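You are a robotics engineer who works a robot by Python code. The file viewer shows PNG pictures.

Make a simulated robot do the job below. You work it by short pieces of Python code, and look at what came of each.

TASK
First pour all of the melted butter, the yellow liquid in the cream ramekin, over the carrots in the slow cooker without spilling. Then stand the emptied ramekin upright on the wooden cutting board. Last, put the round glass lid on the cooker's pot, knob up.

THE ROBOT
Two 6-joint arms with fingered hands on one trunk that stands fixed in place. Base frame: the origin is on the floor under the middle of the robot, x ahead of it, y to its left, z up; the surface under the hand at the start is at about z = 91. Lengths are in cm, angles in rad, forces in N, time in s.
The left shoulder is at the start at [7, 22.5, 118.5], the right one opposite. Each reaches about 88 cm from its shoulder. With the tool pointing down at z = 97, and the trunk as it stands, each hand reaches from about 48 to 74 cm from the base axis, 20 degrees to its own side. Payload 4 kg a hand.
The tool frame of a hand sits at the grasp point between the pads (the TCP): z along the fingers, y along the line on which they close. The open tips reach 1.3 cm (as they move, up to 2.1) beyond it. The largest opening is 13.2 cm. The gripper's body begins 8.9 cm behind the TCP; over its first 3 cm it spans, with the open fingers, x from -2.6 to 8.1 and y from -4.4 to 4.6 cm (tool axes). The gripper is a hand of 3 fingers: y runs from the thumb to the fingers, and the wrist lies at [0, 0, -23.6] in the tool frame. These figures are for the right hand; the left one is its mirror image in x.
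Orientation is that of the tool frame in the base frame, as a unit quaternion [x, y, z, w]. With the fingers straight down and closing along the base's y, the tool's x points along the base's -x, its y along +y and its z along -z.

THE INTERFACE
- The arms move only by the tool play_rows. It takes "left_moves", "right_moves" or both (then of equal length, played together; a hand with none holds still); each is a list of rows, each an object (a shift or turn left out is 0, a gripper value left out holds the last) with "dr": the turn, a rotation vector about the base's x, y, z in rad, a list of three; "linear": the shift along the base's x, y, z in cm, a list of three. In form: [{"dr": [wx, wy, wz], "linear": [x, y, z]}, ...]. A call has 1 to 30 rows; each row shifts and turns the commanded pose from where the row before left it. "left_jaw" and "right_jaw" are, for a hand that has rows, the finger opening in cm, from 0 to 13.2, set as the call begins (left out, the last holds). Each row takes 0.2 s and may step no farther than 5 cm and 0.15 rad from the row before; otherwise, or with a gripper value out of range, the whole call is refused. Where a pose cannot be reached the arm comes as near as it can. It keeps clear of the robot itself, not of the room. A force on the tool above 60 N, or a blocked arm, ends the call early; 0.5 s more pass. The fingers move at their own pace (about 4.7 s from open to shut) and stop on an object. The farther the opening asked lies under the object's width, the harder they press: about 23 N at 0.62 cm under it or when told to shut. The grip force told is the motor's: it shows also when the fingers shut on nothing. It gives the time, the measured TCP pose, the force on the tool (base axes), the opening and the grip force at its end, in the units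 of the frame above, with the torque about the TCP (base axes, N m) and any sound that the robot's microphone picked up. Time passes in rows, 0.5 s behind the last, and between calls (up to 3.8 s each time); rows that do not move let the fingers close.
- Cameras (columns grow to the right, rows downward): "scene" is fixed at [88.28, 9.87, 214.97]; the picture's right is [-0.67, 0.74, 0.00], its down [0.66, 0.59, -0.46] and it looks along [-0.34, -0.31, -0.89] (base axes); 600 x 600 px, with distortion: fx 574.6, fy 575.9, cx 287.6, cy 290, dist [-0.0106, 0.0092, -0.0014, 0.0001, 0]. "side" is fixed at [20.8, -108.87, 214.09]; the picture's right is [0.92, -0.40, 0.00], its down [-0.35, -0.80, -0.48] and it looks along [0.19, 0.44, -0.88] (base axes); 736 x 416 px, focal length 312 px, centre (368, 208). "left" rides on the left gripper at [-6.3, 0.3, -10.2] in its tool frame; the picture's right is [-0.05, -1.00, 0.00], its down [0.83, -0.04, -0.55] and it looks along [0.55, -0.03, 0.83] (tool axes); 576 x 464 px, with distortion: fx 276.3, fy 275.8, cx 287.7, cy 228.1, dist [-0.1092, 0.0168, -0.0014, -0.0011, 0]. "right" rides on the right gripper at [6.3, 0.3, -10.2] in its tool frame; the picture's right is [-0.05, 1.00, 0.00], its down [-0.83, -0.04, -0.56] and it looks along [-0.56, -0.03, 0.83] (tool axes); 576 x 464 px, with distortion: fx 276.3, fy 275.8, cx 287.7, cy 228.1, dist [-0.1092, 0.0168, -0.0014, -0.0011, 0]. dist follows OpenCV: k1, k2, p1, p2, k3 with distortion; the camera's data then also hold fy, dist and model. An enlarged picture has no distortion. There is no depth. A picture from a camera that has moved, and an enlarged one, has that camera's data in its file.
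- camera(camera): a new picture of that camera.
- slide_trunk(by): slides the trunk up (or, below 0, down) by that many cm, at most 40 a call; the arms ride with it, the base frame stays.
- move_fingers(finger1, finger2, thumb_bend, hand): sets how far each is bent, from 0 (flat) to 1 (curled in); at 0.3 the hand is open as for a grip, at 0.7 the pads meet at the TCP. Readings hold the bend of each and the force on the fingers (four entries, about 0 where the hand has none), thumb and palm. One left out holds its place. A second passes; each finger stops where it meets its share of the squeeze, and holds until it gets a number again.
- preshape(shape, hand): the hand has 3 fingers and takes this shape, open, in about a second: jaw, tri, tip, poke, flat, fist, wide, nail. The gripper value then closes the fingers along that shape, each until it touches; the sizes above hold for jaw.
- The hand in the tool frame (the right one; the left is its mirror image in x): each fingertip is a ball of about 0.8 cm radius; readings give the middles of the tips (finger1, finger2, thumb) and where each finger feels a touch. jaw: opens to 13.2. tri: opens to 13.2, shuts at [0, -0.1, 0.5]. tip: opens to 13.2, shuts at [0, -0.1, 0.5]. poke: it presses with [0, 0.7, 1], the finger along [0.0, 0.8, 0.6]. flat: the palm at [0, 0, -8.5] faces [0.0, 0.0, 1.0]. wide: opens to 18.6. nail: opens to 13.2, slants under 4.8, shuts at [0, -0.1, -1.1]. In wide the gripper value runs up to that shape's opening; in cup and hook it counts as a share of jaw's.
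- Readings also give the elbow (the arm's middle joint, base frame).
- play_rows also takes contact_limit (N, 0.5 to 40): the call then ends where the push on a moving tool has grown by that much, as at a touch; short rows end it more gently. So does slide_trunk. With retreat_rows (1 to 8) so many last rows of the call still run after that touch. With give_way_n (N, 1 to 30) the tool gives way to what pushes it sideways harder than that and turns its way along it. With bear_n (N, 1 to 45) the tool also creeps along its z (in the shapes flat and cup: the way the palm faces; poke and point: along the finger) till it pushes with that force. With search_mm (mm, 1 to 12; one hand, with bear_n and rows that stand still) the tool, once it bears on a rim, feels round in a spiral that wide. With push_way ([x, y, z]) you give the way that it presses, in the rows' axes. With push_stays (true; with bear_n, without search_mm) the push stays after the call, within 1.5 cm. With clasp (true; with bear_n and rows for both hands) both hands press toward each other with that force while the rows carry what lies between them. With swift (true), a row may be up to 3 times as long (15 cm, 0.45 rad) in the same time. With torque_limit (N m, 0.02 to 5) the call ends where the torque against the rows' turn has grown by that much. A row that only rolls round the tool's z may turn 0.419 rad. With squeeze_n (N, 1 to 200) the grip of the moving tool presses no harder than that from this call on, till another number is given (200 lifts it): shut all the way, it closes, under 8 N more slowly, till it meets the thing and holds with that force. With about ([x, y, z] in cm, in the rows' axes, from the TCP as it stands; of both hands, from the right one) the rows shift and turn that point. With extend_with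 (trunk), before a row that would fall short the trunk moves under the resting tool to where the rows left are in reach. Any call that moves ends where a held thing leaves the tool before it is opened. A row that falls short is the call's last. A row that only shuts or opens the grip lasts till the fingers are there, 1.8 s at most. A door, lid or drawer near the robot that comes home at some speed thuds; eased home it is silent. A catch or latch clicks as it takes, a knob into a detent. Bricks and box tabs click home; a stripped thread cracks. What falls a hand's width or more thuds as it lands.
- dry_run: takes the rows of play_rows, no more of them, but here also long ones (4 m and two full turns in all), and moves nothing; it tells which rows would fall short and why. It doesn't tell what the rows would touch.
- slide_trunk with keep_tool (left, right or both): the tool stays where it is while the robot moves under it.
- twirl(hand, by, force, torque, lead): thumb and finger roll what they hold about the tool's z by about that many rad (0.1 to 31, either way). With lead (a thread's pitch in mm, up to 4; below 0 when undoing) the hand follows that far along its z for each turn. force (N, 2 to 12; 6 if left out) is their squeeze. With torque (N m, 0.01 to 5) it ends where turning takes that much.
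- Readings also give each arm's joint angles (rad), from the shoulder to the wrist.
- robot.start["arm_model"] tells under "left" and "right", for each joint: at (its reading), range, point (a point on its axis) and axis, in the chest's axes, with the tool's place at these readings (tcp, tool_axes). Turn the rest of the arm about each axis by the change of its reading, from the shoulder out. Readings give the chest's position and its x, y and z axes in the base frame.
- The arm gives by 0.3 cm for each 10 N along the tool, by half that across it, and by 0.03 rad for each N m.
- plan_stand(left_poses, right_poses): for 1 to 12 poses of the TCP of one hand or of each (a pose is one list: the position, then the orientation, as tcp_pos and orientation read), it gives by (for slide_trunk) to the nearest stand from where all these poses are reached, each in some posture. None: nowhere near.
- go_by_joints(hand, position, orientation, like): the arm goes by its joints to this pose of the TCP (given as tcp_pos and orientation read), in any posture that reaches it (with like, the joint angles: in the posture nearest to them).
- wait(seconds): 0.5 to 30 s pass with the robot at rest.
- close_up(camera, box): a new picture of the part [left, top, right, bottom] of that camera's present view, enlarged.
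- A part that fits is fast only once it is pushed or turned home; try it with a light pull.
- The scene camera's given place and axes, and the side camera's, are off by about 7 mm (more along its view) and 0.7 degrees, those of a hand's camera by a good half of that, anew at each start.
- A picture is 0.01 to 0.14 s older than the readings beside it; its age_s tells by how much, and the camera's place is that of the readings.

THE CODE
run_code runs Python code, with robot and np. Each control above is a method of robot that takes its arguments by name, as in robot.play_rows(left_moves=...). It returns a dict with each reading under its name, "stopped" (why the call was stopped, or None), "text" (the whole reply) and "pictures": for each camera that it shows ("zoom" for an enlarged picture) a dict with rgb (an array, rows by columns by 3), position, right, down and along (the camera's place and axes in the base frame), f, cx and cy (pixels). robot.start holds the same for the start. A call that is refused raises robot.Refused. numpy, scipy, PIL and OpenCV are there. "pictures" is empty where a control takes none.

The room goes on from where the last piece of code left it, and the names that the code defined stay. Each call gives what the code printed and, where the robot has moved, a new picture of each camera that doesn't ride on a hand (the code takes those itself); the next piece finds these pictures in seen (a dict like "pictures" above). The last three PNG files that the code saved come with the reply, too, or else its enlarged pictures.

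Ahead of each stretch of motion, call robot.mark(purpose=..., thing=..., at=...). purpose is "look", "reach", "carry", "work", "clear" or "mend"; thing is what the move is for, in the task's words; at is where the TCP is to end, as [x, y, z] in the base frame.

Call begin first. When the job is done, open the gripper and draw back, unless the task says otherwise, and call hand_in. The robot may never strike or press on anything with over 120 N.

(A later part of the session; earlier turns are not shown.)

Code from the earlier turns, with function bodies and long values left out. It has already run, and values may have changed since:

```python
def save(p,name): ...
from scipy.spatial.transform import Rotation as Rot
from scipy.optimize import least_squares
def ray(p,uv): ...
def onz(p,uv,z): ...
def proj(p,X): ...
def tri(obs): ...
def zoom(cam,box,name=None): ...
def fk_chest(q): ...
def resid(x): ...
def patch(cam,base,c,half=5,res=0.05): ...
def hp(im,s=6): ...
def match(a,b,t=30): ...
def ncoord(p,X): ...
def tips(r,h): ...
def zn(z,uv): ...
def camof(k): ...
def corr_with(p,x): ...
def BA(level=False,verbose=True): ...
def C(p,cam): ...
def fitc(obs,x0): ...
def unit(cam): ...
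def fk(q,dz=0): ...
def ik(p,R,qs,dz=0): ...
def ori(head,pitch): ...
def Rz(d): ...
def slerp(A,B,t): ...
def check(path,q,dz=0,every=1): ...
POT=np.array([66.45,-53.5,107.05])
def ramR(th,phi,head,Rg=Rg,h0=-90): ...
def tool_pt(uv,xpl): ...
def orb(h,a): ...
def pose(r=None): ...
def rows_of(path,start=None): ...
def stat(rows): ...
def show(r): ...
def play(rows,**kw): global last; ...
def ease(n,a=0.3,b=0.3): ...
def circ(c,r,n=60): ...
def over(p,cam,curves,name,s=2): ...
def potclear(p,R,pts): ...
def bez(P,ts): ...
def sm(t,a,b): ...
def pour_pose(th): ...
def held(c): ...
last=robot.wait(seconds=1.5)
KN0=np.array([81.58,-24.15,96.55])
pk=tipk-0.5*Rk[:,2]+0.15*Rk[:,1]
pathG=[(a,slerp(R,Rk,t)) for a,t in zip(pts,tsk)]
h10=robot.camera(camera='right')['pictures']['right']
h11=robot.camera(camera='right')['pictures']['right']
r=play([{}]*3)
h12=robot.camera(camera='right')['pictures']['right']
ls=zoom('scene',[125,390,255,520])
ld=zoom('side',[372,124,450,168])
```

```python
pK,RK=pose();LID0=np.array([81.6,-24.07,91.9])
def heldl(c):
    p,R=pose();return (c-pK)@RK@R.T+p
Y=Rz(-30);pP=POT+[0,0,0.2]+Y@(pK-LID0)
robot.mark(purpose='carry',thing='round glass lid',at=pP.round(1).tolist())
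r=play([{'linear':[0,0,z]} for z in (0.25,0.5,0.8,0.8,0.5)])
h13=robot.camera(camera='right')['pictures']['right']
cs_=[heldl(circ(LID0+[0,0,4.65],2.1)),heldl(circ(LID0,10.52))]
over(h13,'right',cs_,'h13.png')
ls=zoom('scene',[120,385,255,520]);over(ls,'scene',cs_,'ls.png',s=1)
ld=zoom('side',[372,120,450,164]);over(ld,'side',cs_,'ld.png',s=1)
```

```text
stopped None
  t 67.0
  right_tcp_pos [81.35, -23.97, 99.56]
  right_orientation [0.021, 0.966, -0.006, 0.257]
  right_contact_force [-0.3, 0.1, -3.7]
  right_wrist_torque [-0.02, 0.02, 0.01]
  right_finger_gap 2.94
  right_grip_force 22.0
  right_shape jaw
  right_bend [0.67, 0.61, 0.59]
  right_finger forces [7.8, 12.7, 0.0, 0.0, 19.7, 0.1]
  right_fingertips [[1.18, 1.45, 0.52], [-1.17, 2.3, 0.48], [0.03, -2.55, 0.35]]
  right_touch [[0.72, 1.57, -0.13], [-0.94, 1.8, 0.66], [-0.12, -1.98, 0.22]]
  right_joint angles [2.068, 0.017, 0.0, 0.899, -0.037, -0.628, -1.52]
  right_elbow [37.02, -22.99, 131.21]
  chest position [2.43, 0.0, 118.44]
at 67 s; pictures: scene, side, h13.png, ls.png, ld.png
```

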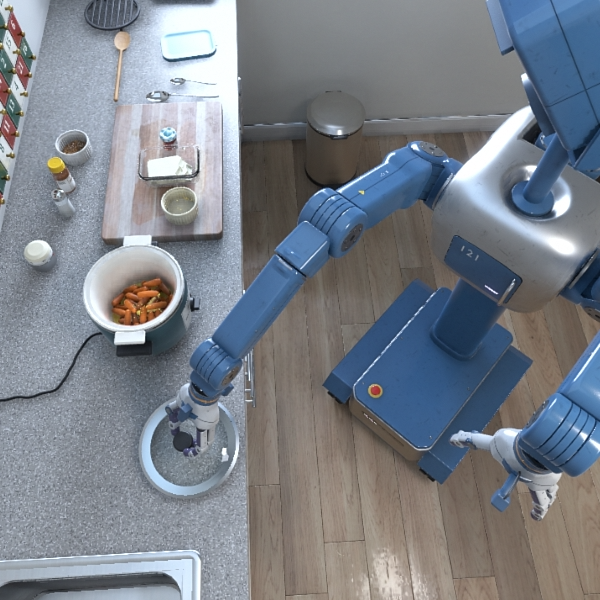

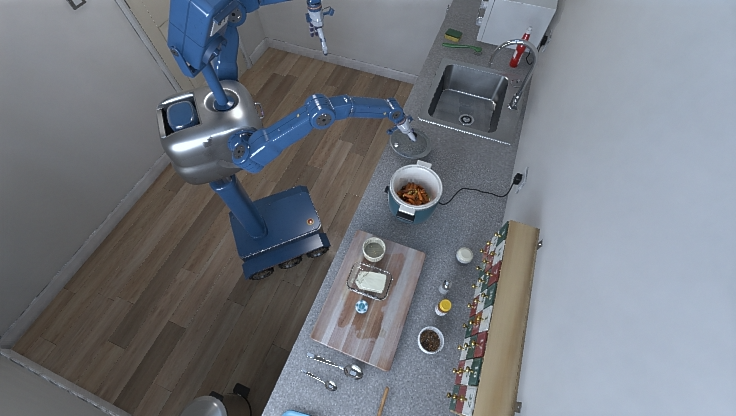

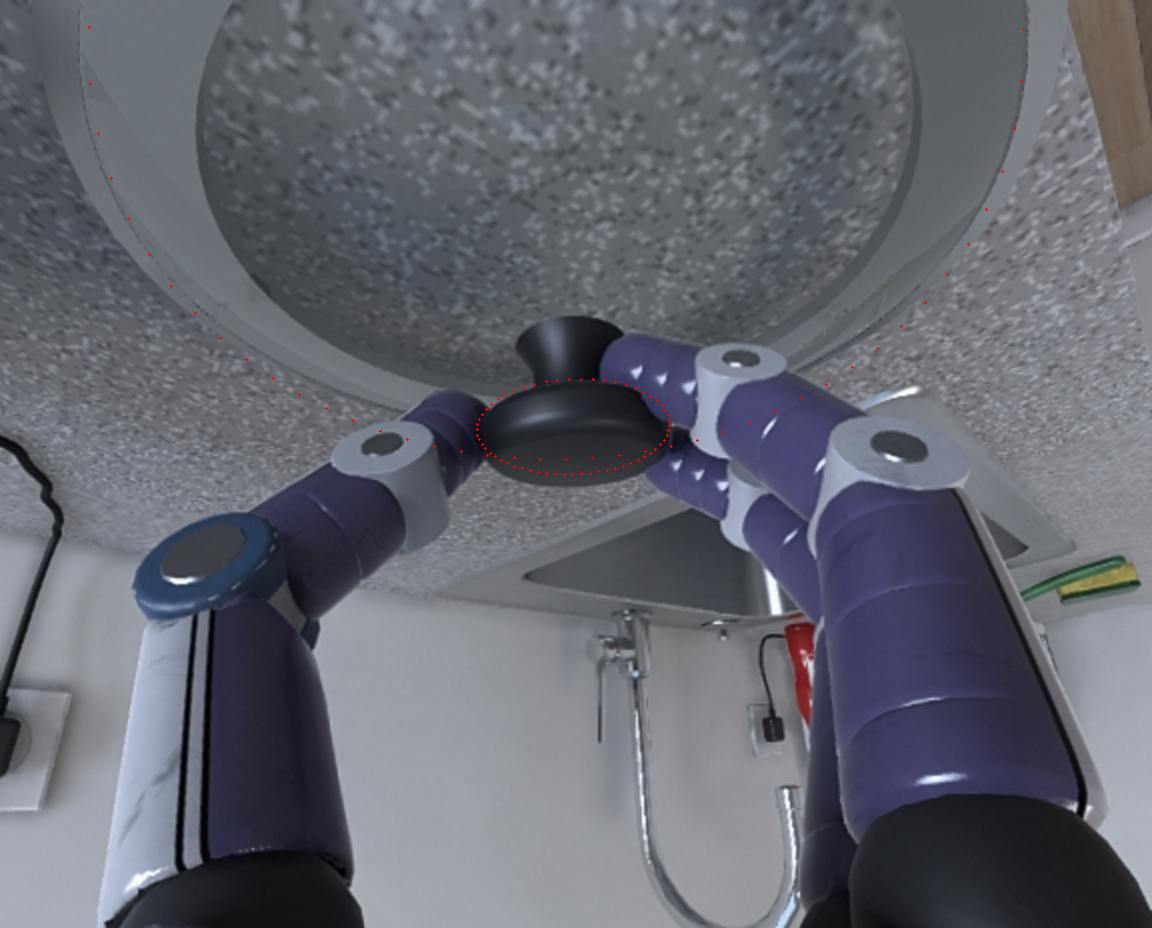

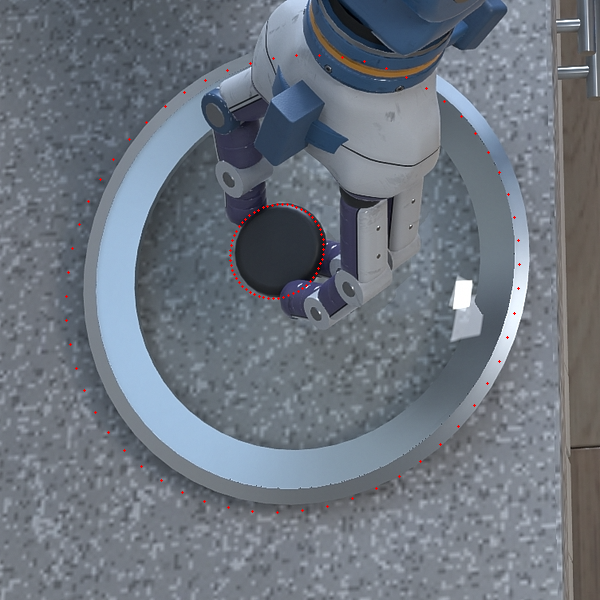

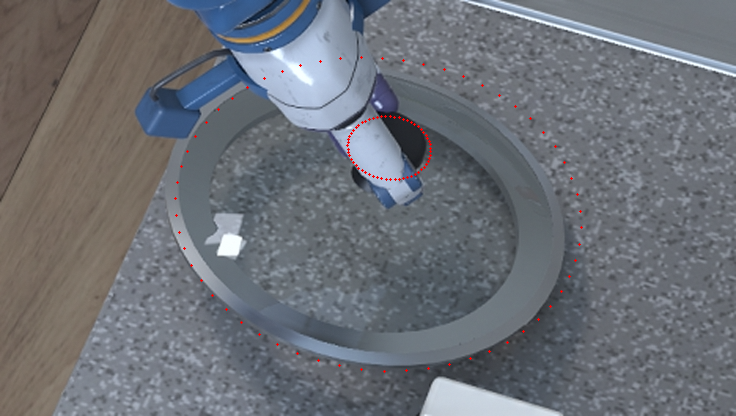

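```python
def fitlid(obs,c0,rad=10.52):
    def f(x):
        n=np.array([x[3],x[4],1.]);n/=np.linalg.norm(n);r=[]
        for p,uv in obs:
            o,d=ray(p,uv);P=o+d*(((x[:3]-o)@n)/(d@n))[:,None];r+=list(np.linalg.norm(P-x[:3],axis=1)-rad)
        return r
    s=least_squares(f,np.r_[c0,0,0],loss='soft_l1',f_scale=0.1);n=np.array([s.x[3],s.x[4],1.]);n/=np.linalg.norm(n)
    return s.x[:3],n,np.round(s.fun,2)
c,n,res=fitlid([(C(ls,'scene'),[(83,295),(300,504),(529,260),(150,117),(215,68),(480,114),(150,447),(460,432)]),(C(ld,'side'),[(166,195),(565,240),(390,365),(500,118),(240,314),(510,326)]),(C(h13,'right'),np.array([(33,20),(60,133),(150,272),(300,378),(1067,20),(1020,185),(930,294)])/2)],[81,-24,95])
print(c,n,np.degrees(np.arccos(n[2])),res)
h14=robot.camera(camera='right');print(h14['t'] if 't' in h14 else h14['text']);h14=h14['pictures']['right']
def circ3(c,n,r,N=60):
    a=np.cross(n,[0,1,0]);a/=np.linalg.norm(a);b=np.cross(n,a);t=np.linspace(0,2*np.pi,N,endpoint=False)
    return c+r*(np.outer(np.cos(t),a)+np.outer(np.sin(t),b))
over(h14,'right',[circ3(c,n,10.52),circ3(c+4.65*n,n,2.1)],'h14.png')
ls2=zoom('scene',[120,385,255,520]);over(ls2,'scene',[circ3(c,n,10.52),circ3(c+4.65*n,n,2.1)],'ls.png',s=1)
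```

```text
[ 81.01470715 -23.92788002  94.99167112] [0.11312446 0.00316565 0.99357578] 6.498012489232713 [-0.01  0.01  0.01  0.1   0.04 -0.01 -0.11  0.16 -0.05  0.04  0.02  0.13
 -0.02 -0.36  0.06  0.07 -0.03 -0.1  -0.1   0.01 -0.01]
taken
at 67 s; pictures: h14.png, ls.png
```

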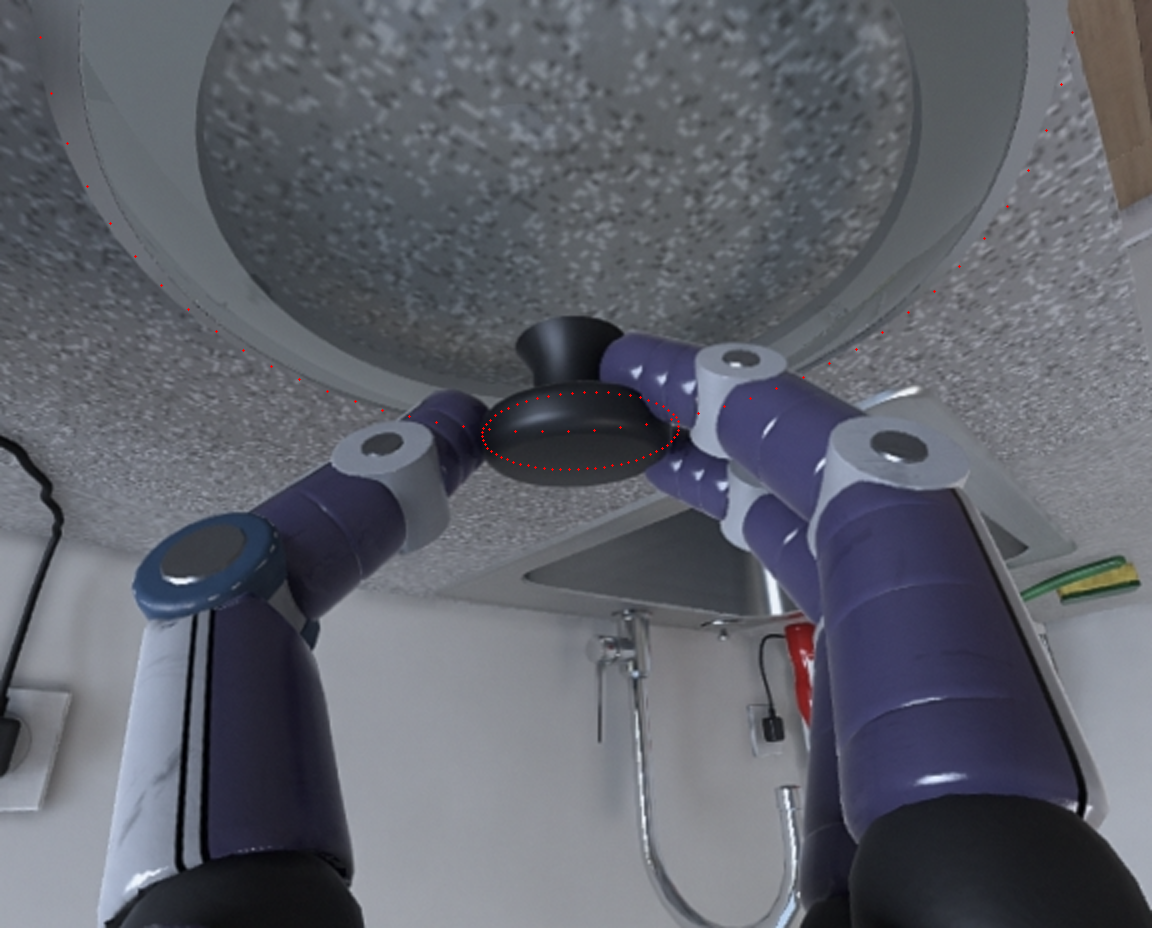

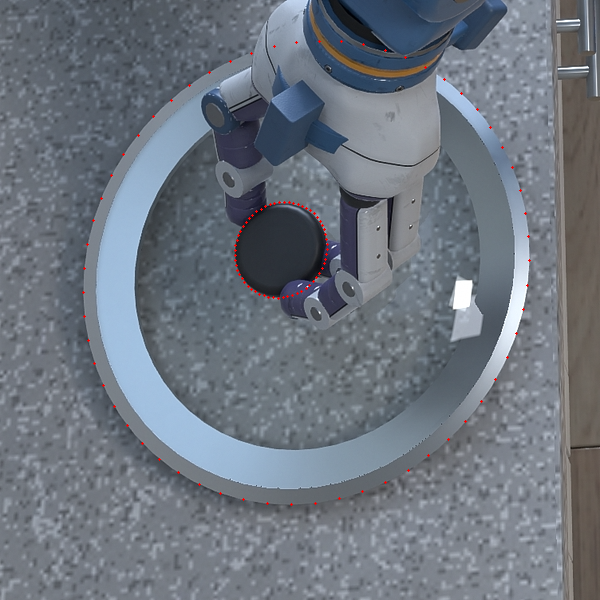

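```python
p,R=pose();cT=R.T@(c-p);nT=R.T@n
def level(n): 
    a=np.cross(n,[0,0,1.]);return Rot.from_rotvec(a/np.linalg.norm(a)*np.arcsin(np.linalg.norm(a))).as_matrix()
Lv=level(n);cend=POT+[0,0,3.2]
tsc=ease(26,.25,.35)
cs=bez([c,c+[-.5,0,13],c+[-3,-2,23],cend+[3,8,5],cend],tsc)
pathC=[]
for a,t in zip(cs,tsc):
    B=slerp(np.eye(3),Rz(-30),sm(t,.1,.95))@slerp(np.eye(3),Lv,sm(t,0,.4))@R;pathC.append((a-B@cT,B))
LP=(np.vstack([circ3(c,n,10.6),circ3(c-.8*n,n,10)])-p)@R
hd2=np.array([[77.9,-46.5,106.5],[75.7,-44.3,106.5],[73.5,-42.1,106.5]])
print([float(round(min(potclear(a,B,LP),np.linalg.norm((LP@B.T+a)[:,None]-hd2,axis=2).min()),1)) for a,B in pathC])
rows=rows_of(pathC);print(stat(rows))
t=robot.dry_run(right_moves=rows)['text'];assert 'every row' in t,t
assert min(potclear(a,B,LP) for a,B in pathC)>2
r=play(rows)
def lidnow():
    p,R=pose();return p+R@cT,R@nT
c,n=lidnow();print(c,n)
cs_=[circ3(c,n,10.52),circ3(c+4.65*n,n,2.1)]
h15=robot.camera(camera='right')['pictures']['right'];over(h15,'right',cs_+[circ(POT,10.02,120)],'h15.png')
ls=zoom('scene',[65,218,205,358]);over(ls,'scene',cs_,'ls.png',s=1.5)
ld=zoom('side',[365,152,471,218]);over(ld,'side',cs_,'ld.png',s=1.5)
```

```text
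[11.5, 11.5, 11.4, 11.4, 10.8, 9.5, 8.1, 6.9, 6.1, 5.5, 5.3, 5.7, 5.8, 6.2, 6.3, 6.1, 5.8, 5.4, 4.9, 4.4, 3.9, 3.4, 3.0, 2.7, 2.5, 2.4]
(26, np.float64(2.55), np.float64(0.051))
stopped None
  t 73.2
  right_tcp_pos [66.18, -53.48, 114.71]
  right_orientation [0.268, 0.912, -0.083, 0.301]
  right_contact_force [-0.8, 0.1, -4.8]
  right_wrist_torque [0.02, 0.07, -0.02]
  right_finger_gap 2.95
  right_grip_force 21.8
  right_shape jaw
  right_bend [0.67, 0.61, 0.59]
  right_finger forces [6.2, 14.2, 0.1, 0.0, 19.3, 0.1]
  right_fingertips [[1.18, 1.45, 0.52], [-1.17, 2.3, 0.48], [0.03, -2.55, 0.35]]
  right_touch [[0.76, 1.42, -0.1], [-0.9, 1.8, 0.48], [-0.06, -1.97, 0.23]]
  right_joint angles [2.705, 0.609, 0.0, 1.384, -0.963, -0.723, -0.885]
  right_elbow [20.81, -40.64, 141.14]
  chest position [2.39, -0.04, 118.44]
[ 66.37949915 -53.51658667 110.13368209] [-0.00266637 -0.00141051  0.99999545]
at 73 s; pictures: scene, side, h15.png, ls.png, ld.png
```

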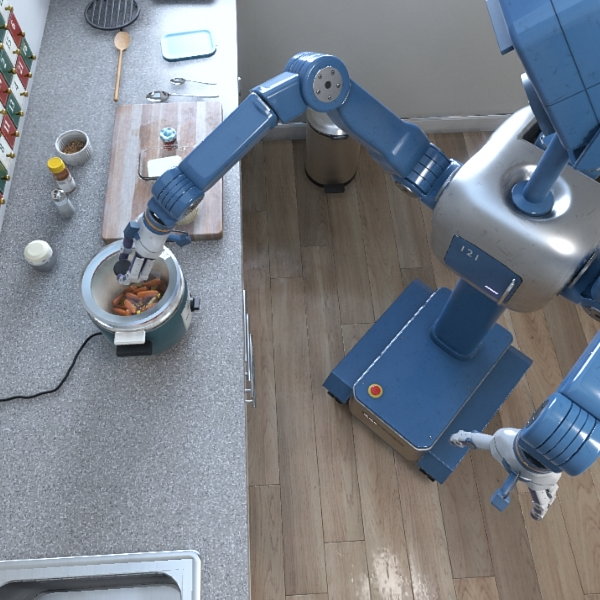

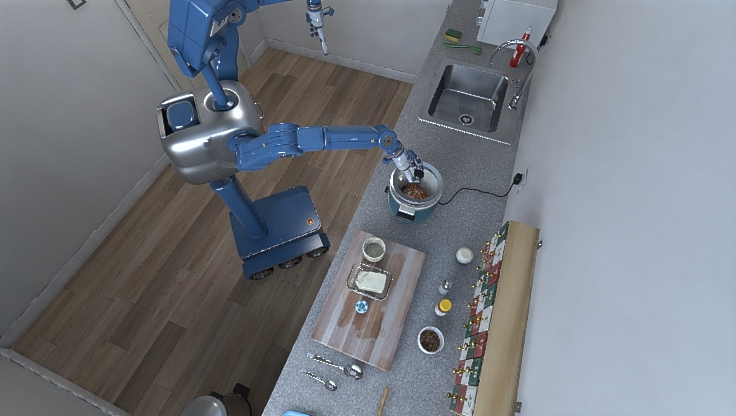

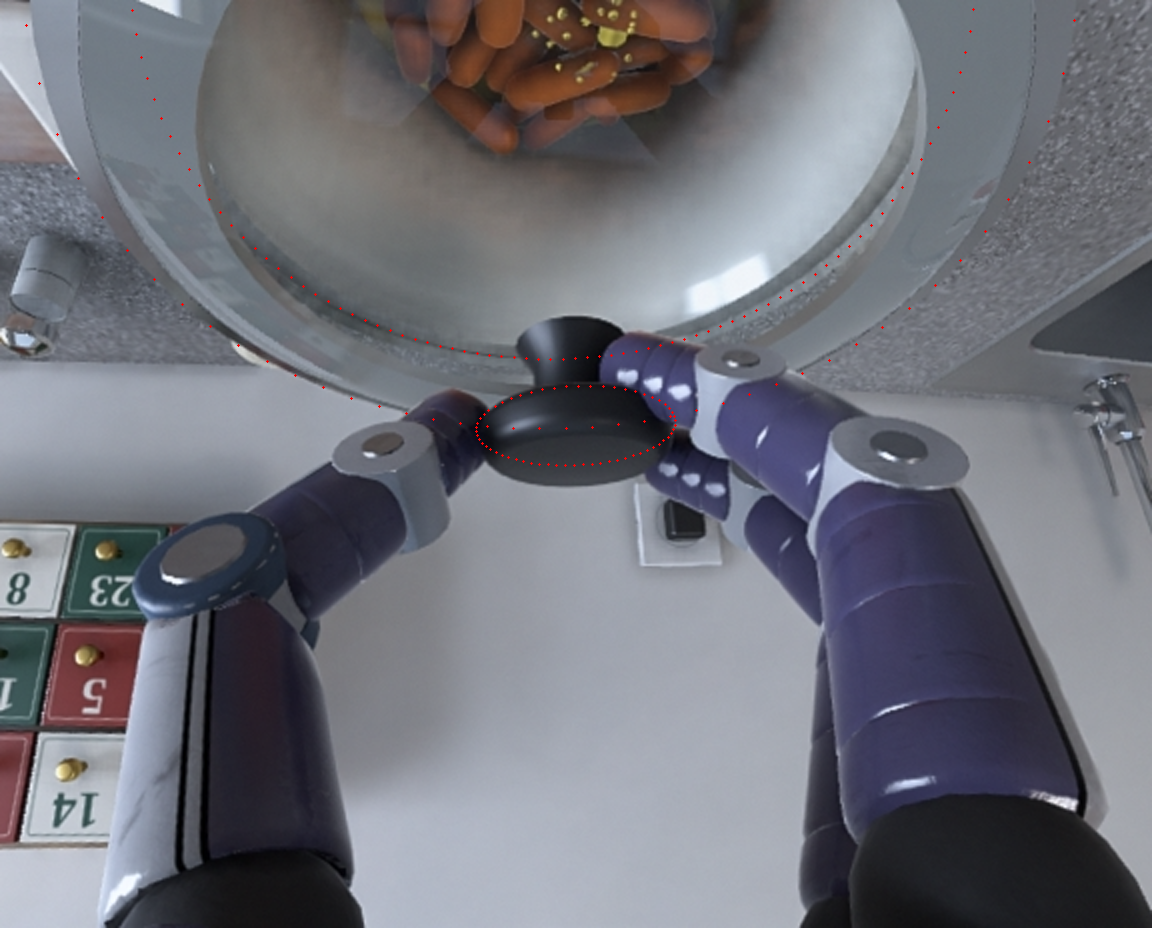

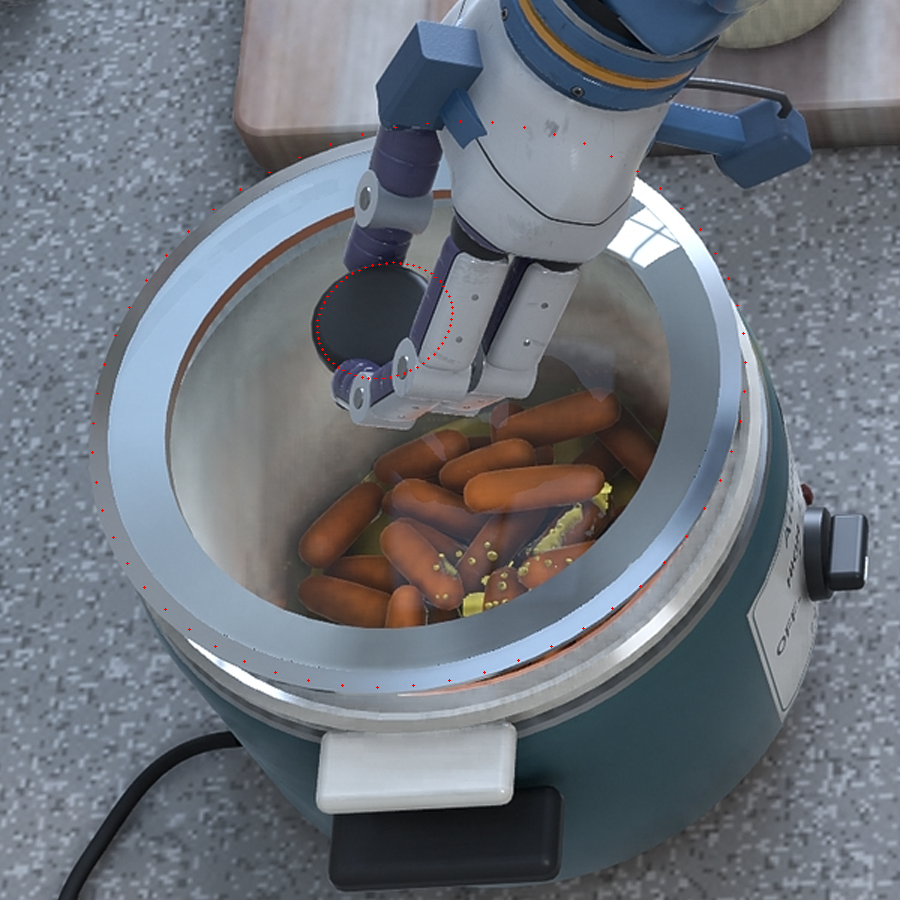

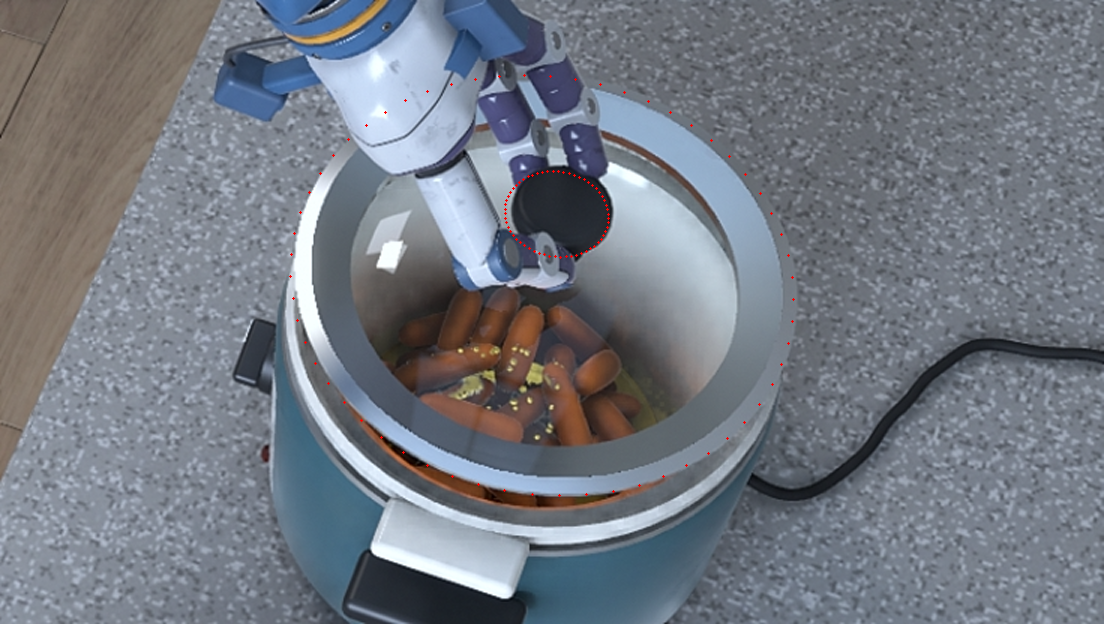

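```python
c2,n2,res=fitlid([(C(ls,'scene'),np.array([(89,430),(150,256),(270,175),(360,139),(690,222),(742,385),(385,695),(200,647),(560,652),(690,540)])/1.5),(C(ld,'side'),np.array([(295,270),(797,305),(560,495),(700,142),(620,96),(335,160),(350,411),(720,450)])/1.5)],c)
print(c2,n2,res)
dxy=POT[:2]-0.5*(c[:2]+c2[:2]);print(dxy)
assert np.linalg.norm(dxy)<0.4
dz=[0.4,0.5,0.45,0.35,0.25]+[0.16]*14
rows=[{'linear':[float(dxy[0]/3*(i<3)),float(dxy[1]/3*(i<3)),-z]} for i,z in enumerate(dz)]
r=play(rows,contact_limit=5)
c,n=lidnow();print(c,n)
cs_=[circ3(c,n,10.52),circ3(c+4.65*n,n,2.1)]
h16=robot.camera(camera='right')['pictures']['right'];over(h16,'right',cs_,'h16.png')
ls=zoom('scene',[65,218,205,358]);over(ls,'scene',cs_,'ls.png',s=1.5)
ld=zoom('side',[365,152,471,218]);over(ld,'side',cs_,'ld.png',s=1.5)
```

```text
[ 66.53422715 -53.56867935 109.78248221] [0.00161615 0.02060948 0.9997863 ] [ 0.03  0.43 -0.07 -0.05  0.12 -0.04 -0.05  0.03  0.03  0.04 -0.06  0.05
 -0.07 -0.23  0.05  0.1   0.08  0.08]
[-0.00686315  0.04263301]
stopped stopped in row 14 (right hand): the force on the tool changed by as much as was asked; the commanded pose now lies on the row's line, as far along as the tool got
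  t 76.5
  right_tcp_pos [66.0, -53.54, 111.98]
  right_orientation [0.267, 0.911, -0.083, 0.302]
  right_contact_force [0.0, 0.2, -3.1]
  right_wrist_torque [0.0, -0.01, 0.02]
  right_finger_gap 2.87
  right_grip_force 21.5
  right_shape jaw
  right_bend [0.67, 0.61, 0.59]
  right_finger forces [6.2, 15.1, 0.1, 0.1, 18.3, 0.0]
  right_fingertips [[1.18, 1.45, 0.52], [-1.15, 2.3, 0.36], [0.03, -2.55, 0.35]]
  right_touch [[0.75, 1.52, -0.13], [-0.92, 1.84, 0.51], [-0.17, -1.96, 0.18]]
  right_joint angles [2.684, 0.637, 0.0, 1.433, -1.045, -0.674, -0.813]
  right_elbow [21.12, -41.6, 140.46]
  chest position [2.37, 0.0, 118.43]
[ 66.20989651 -53.58225521 107.40419602] [-4.92483576e-03 -1.12268972e-04  9.99987867e-01]
at 78 s; pictures: scene, side, h16.png, ls.png, ld.png
```

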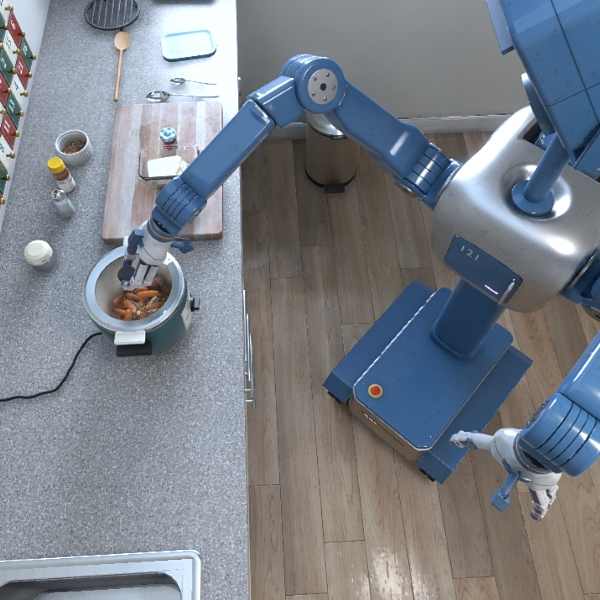

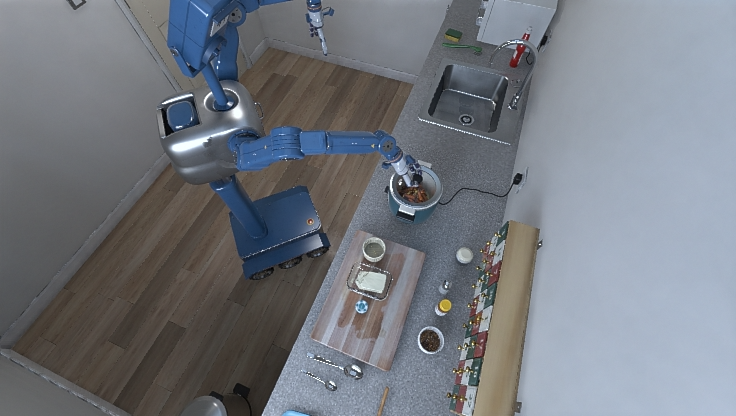

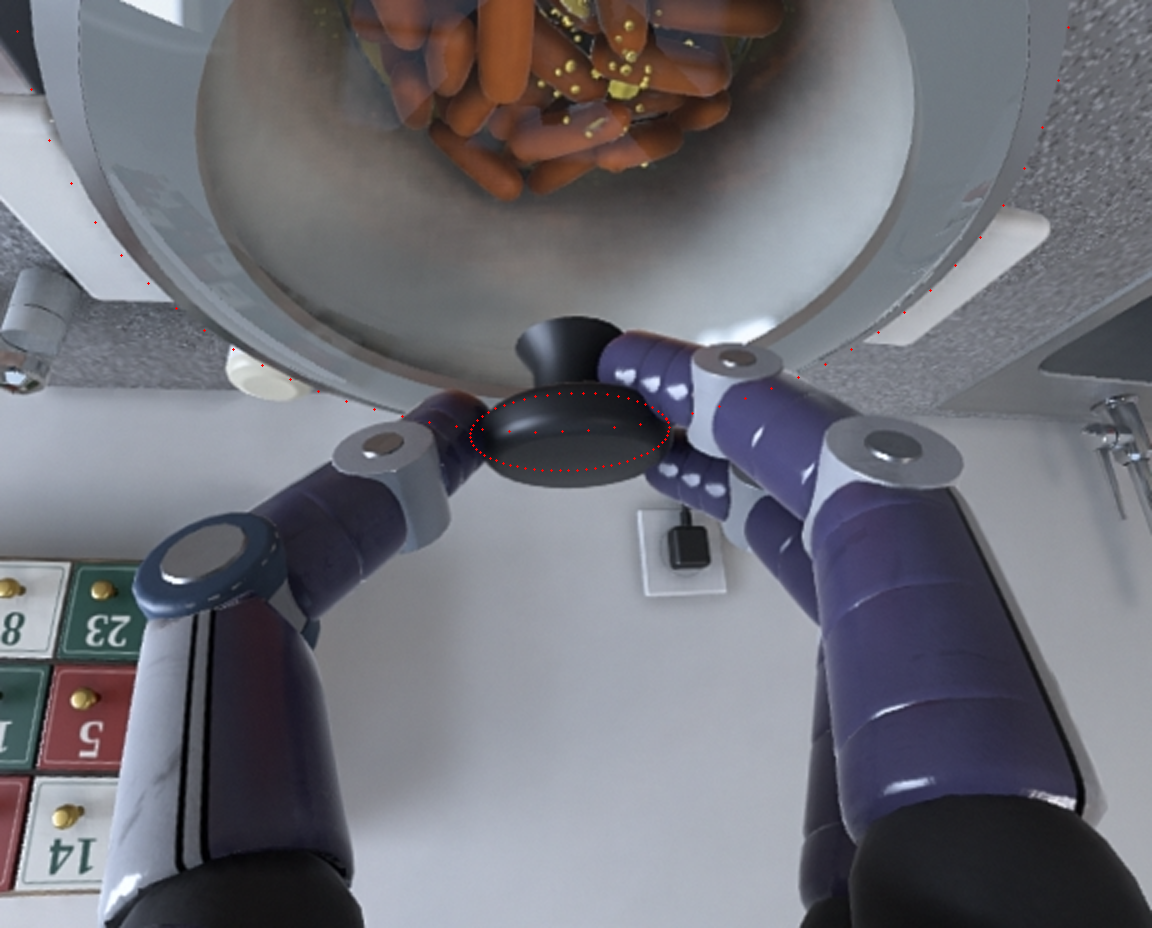

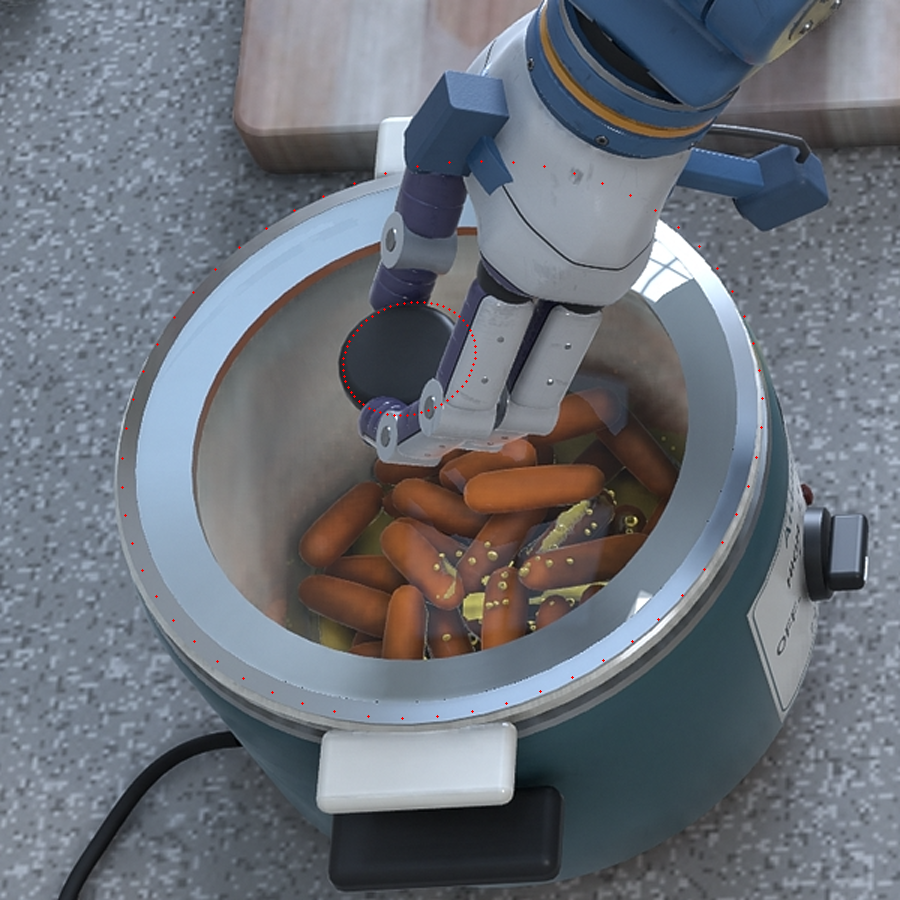

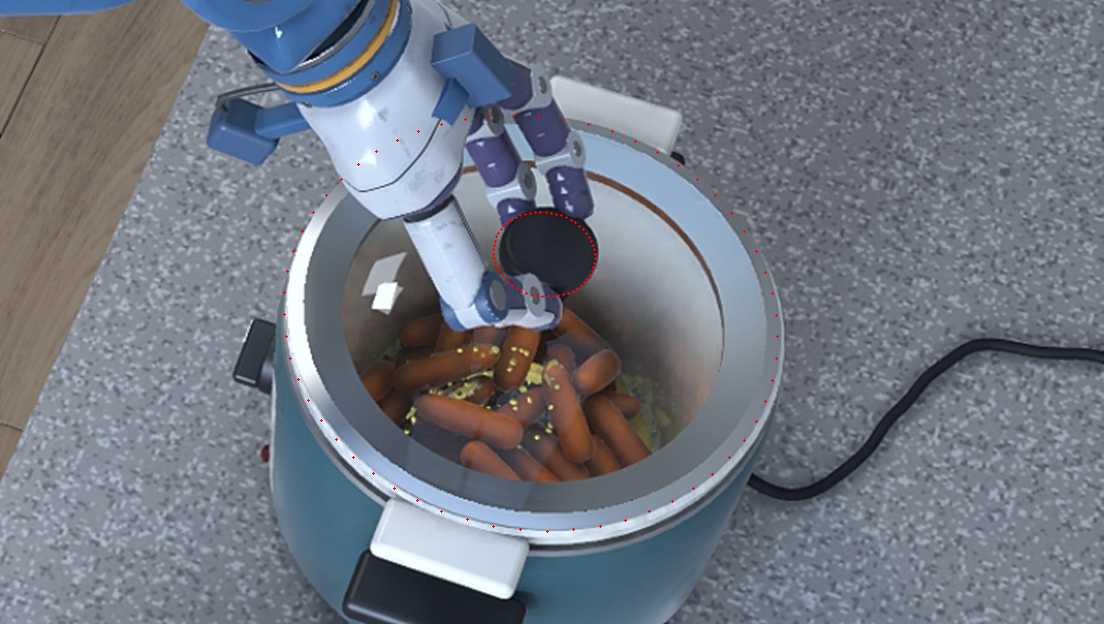

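```python
r=play([{'linear':[0.03,0.02,-0.14]},{},{}])
robot.mark(purpose='clear',thing='round glass lid',at=[52,-42,124])
r=play([{}],right_jaw=7.5)
ls=zoom('scene',[65,218,205,358]);over(ls,'scene',[circ(POT+[0,0,.15],10.52)],'ls.png',s=1.5)
ld=zoom('side',[365,152,471,218]);over(ld,'side',[circ(POT+[0,0,.15],10.52)],'ld.png',s=1.5)
h17=robot.camera(camera='right')['pictures']['right'];over(h17,'right',[circ(POT+[0,0,.15],10.52)],'h17.png')
```

```text
stopped None
  t 78.2
  right_tcp_pos [66.04, -53.52, 111.96]
  right_orientation [0.268, 0.911, -0.084, 0.301]
  right_contact_force [1.3, -0.4, -0.9]
  right_mean force [0.8, -1.09, -0.77]
  right_wrist_torque [0.02, 0.02, 0.02]
  right_finger_gap 2.87
  right_grip_force 21.9
  right_shape jaw
  right_bend [0.67, 0.61, 0.59]
  right_finger forces [5.0, 15.6, 0.0, 0.1, 18.4, 0.0]
  right_fingertips [[1.16, 1.24, 0.47], [-1.15, 2.3, 0.36], [0.03, -2.55, 0.35]]
  right_touch [[0.68, 1.47, -0.13], [-0.89, 1.71, 0.57], [-0.14, -2.01, 0.27]]
  right_joint angles [2.683, 0.635, 0.0, 1.433, -1.047, -0.67, -0.81]
  right_elbow [21.1, -41.97, 140.38]
  chest position [2.37, -0.05, 118.45]
stopped None
  t 80.7
  right_tcp_pos [65.98, -53.36, 111.98]
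  right_orientation [0.268, 0.911, -0.084, 0.301]
  right_contact_force [0.2, -0.1, -0.1]
  right_mean force [-0.23, -0.24, -0.95]
  right_wrist_torque [0.01, 0.0, -0.04]
  right_finger_gap 7.6
  right_grip_force 0.2
  right_shape jaw
  right_bend [0.47, 0.47, 0.47]
  right_finger forces [0.0, 0.1, 0.1, 0.0, 0.1, 0.0]
  right_fingertips [[1.22, 4.74, 0.52], [-1.23, 4.66, 0.52], [-0.01, -4.72, 0.41]]
  right_joint angles [2.686, 0.635, 0.0, 1.436, -1.047, -0.672, -0.808]
  right_elbow [20.91, -41.6, 140.69]
  chest position [2.36, -0.03, 118.44]
at 81 s; pictures: scene, side, ls.png, ld.png, h17.png
```

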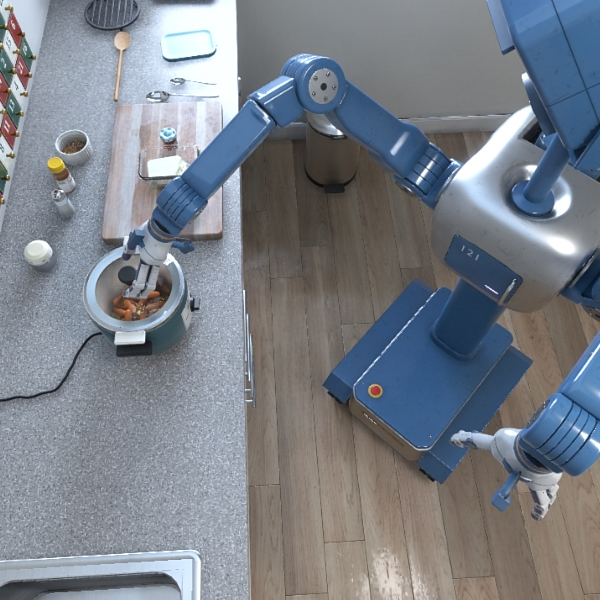

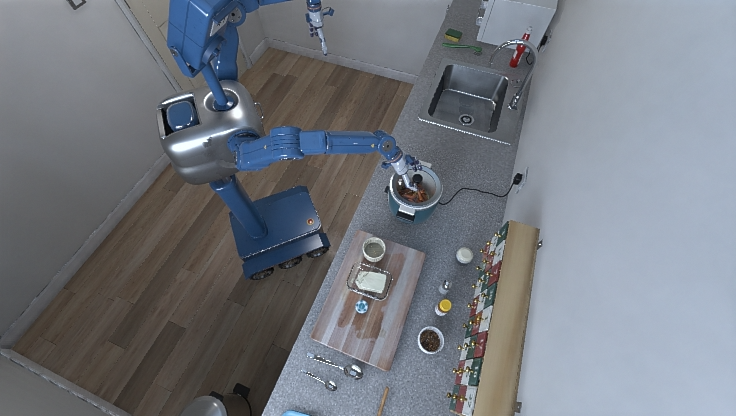

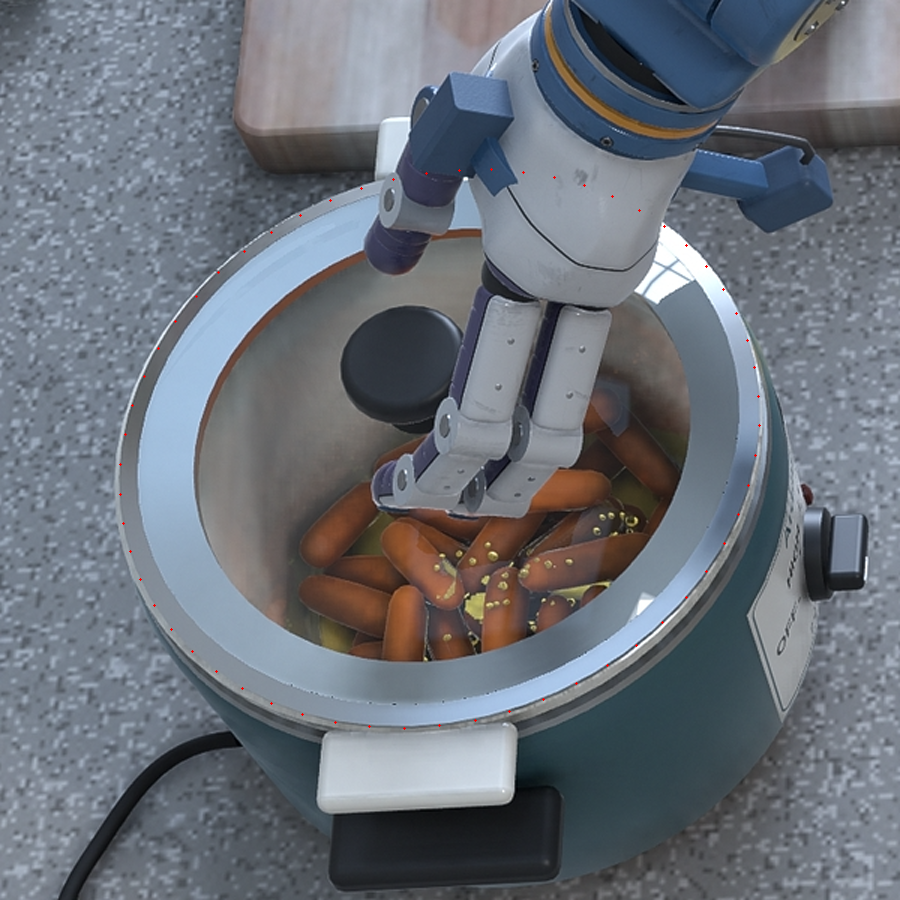

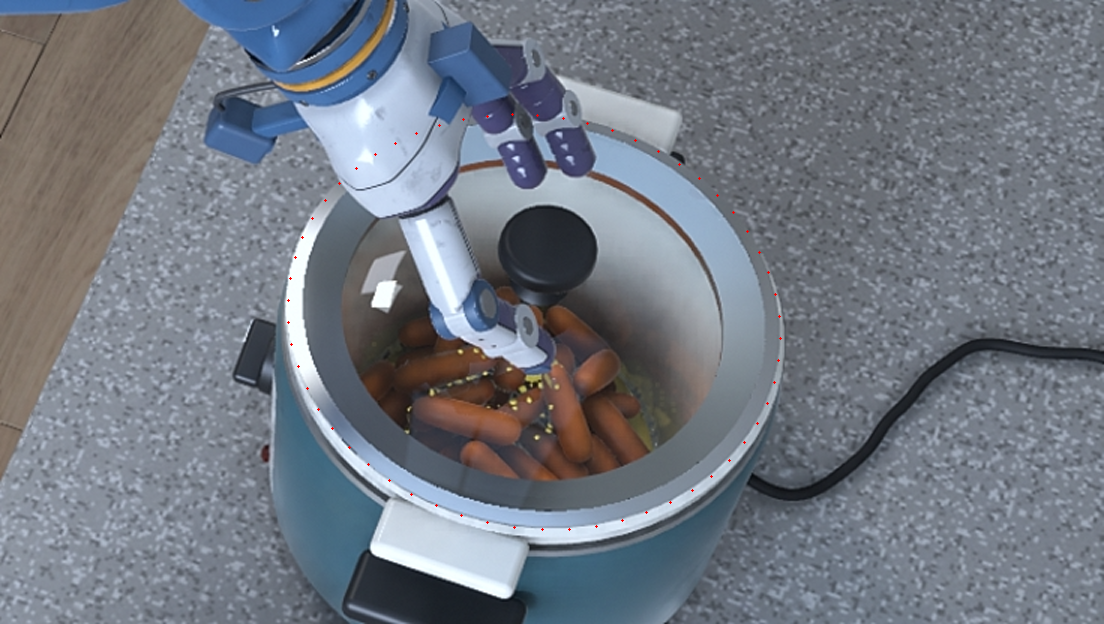

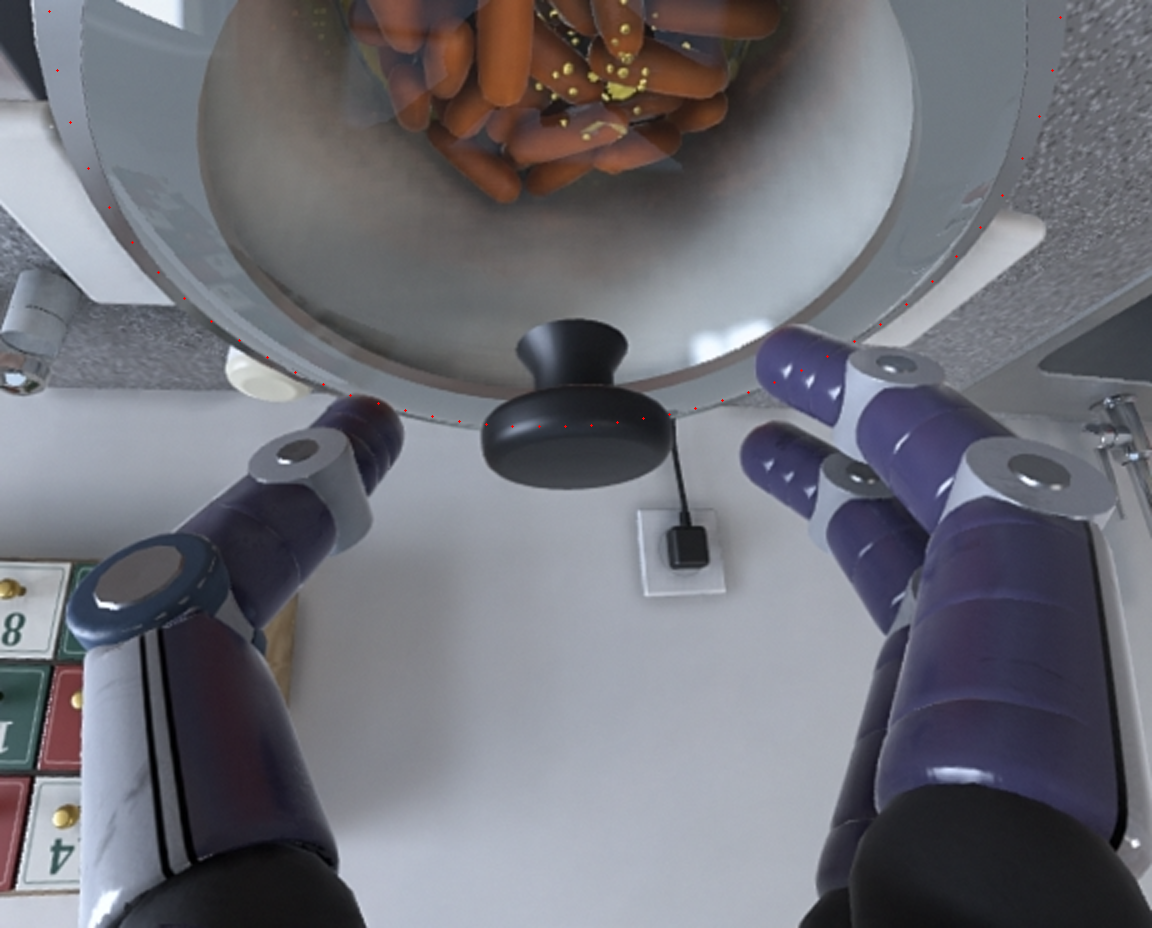

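```python
p,R=pose();pe=np.array([59.,-36,124]);Re=orb(-33,62)
te=ease(12,.3,.4)
pts=bez([p,p+[-2,2,8],pe+[1,-6,-1],pe],te)
pathE=[(a,slerp(R,Re,t)) for a,t in zip(pts,te)]
check(pathE,np.array(last['right_joint angles']),every=3)
rows=rows_of(pathE);print(stat(rows))
t=robot.dry_run(right_moves=rows)['text'];assert 'every row' in t,t
robot.mark(purpose='clear',thing='round glass lid',at=pe.tolist())
r=play(rows,right_jaw=13.2)
fs=zoom('scene',[65,218,205,358],'fs.png');fd=zoom('side',[365,152,471,218],'fd.png');fa=zoom('scene',[60,130,280,350],'fa.png')
```

```text
0 [ 65.9 -53.3 112.4] [ 2.69  0.63  1.43 -1.04 -0.68 -0.82] err 0.00 marg 0.28 dq 0.01
3 [ 64.  -50.3 117.5] [ 2.8   0.56  1.45 -0.92 -0.81 -0.87] err 0.00 marg 0.17 dq 0.05
6 [ 61.  -43.2 122. ] [ 2.92  0.41  1.54 -0.75 -0.92 -0.86] err 0.00 marg 0.05 dq 0.06
9 [ 59.2 -37.2 123.8] [ 2.97  0.25  1.59 -0.58 -0.96 -0.86] err 0.00 marg -0.00 dq 0.05
11 [ 59. -36. 124.] [ 2.97  0.22  1.6  -0.54 -0.96 -0.86] err 0.00 marg -0.01 dq 0.01
(12, np.float64(2.99), np.float64(0.019))
stopped None
  t 84.7
  right_tcp_pos [59.26, -36.04, 123.71]
  right_orientation [0.277, 0.929, -0.069, 0.235]
  right_contact_force [-0.2, 0.1, -0.1]
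  right_wrist_torque [0.02, 0.02, -0.01]
  right_finger_gap 13.12
  right_grip_force 0.2
  right_shape jaw
  right_bend [0.3, 0.3, 0.3]
  right_finger forces [0.1, 0.0, 0.1, 0.1, 0.1, 0.0]
  right_fingertips [[1.13, 7.41, 0.52], [-1.23, 7.47, 0.56], [-0.04, -7.54, 0.43]]
  right_joint angles [2.972, 0.216, 0.0, 1.606, -0.548, -0.951, -0.845]
  right_elbow [15.39, -29.35, 149.02]
  chest position [2.35, -0.04, 118.44]
at 85 s; pictures: scene, side, fs.png, fd.png, fa.png
```

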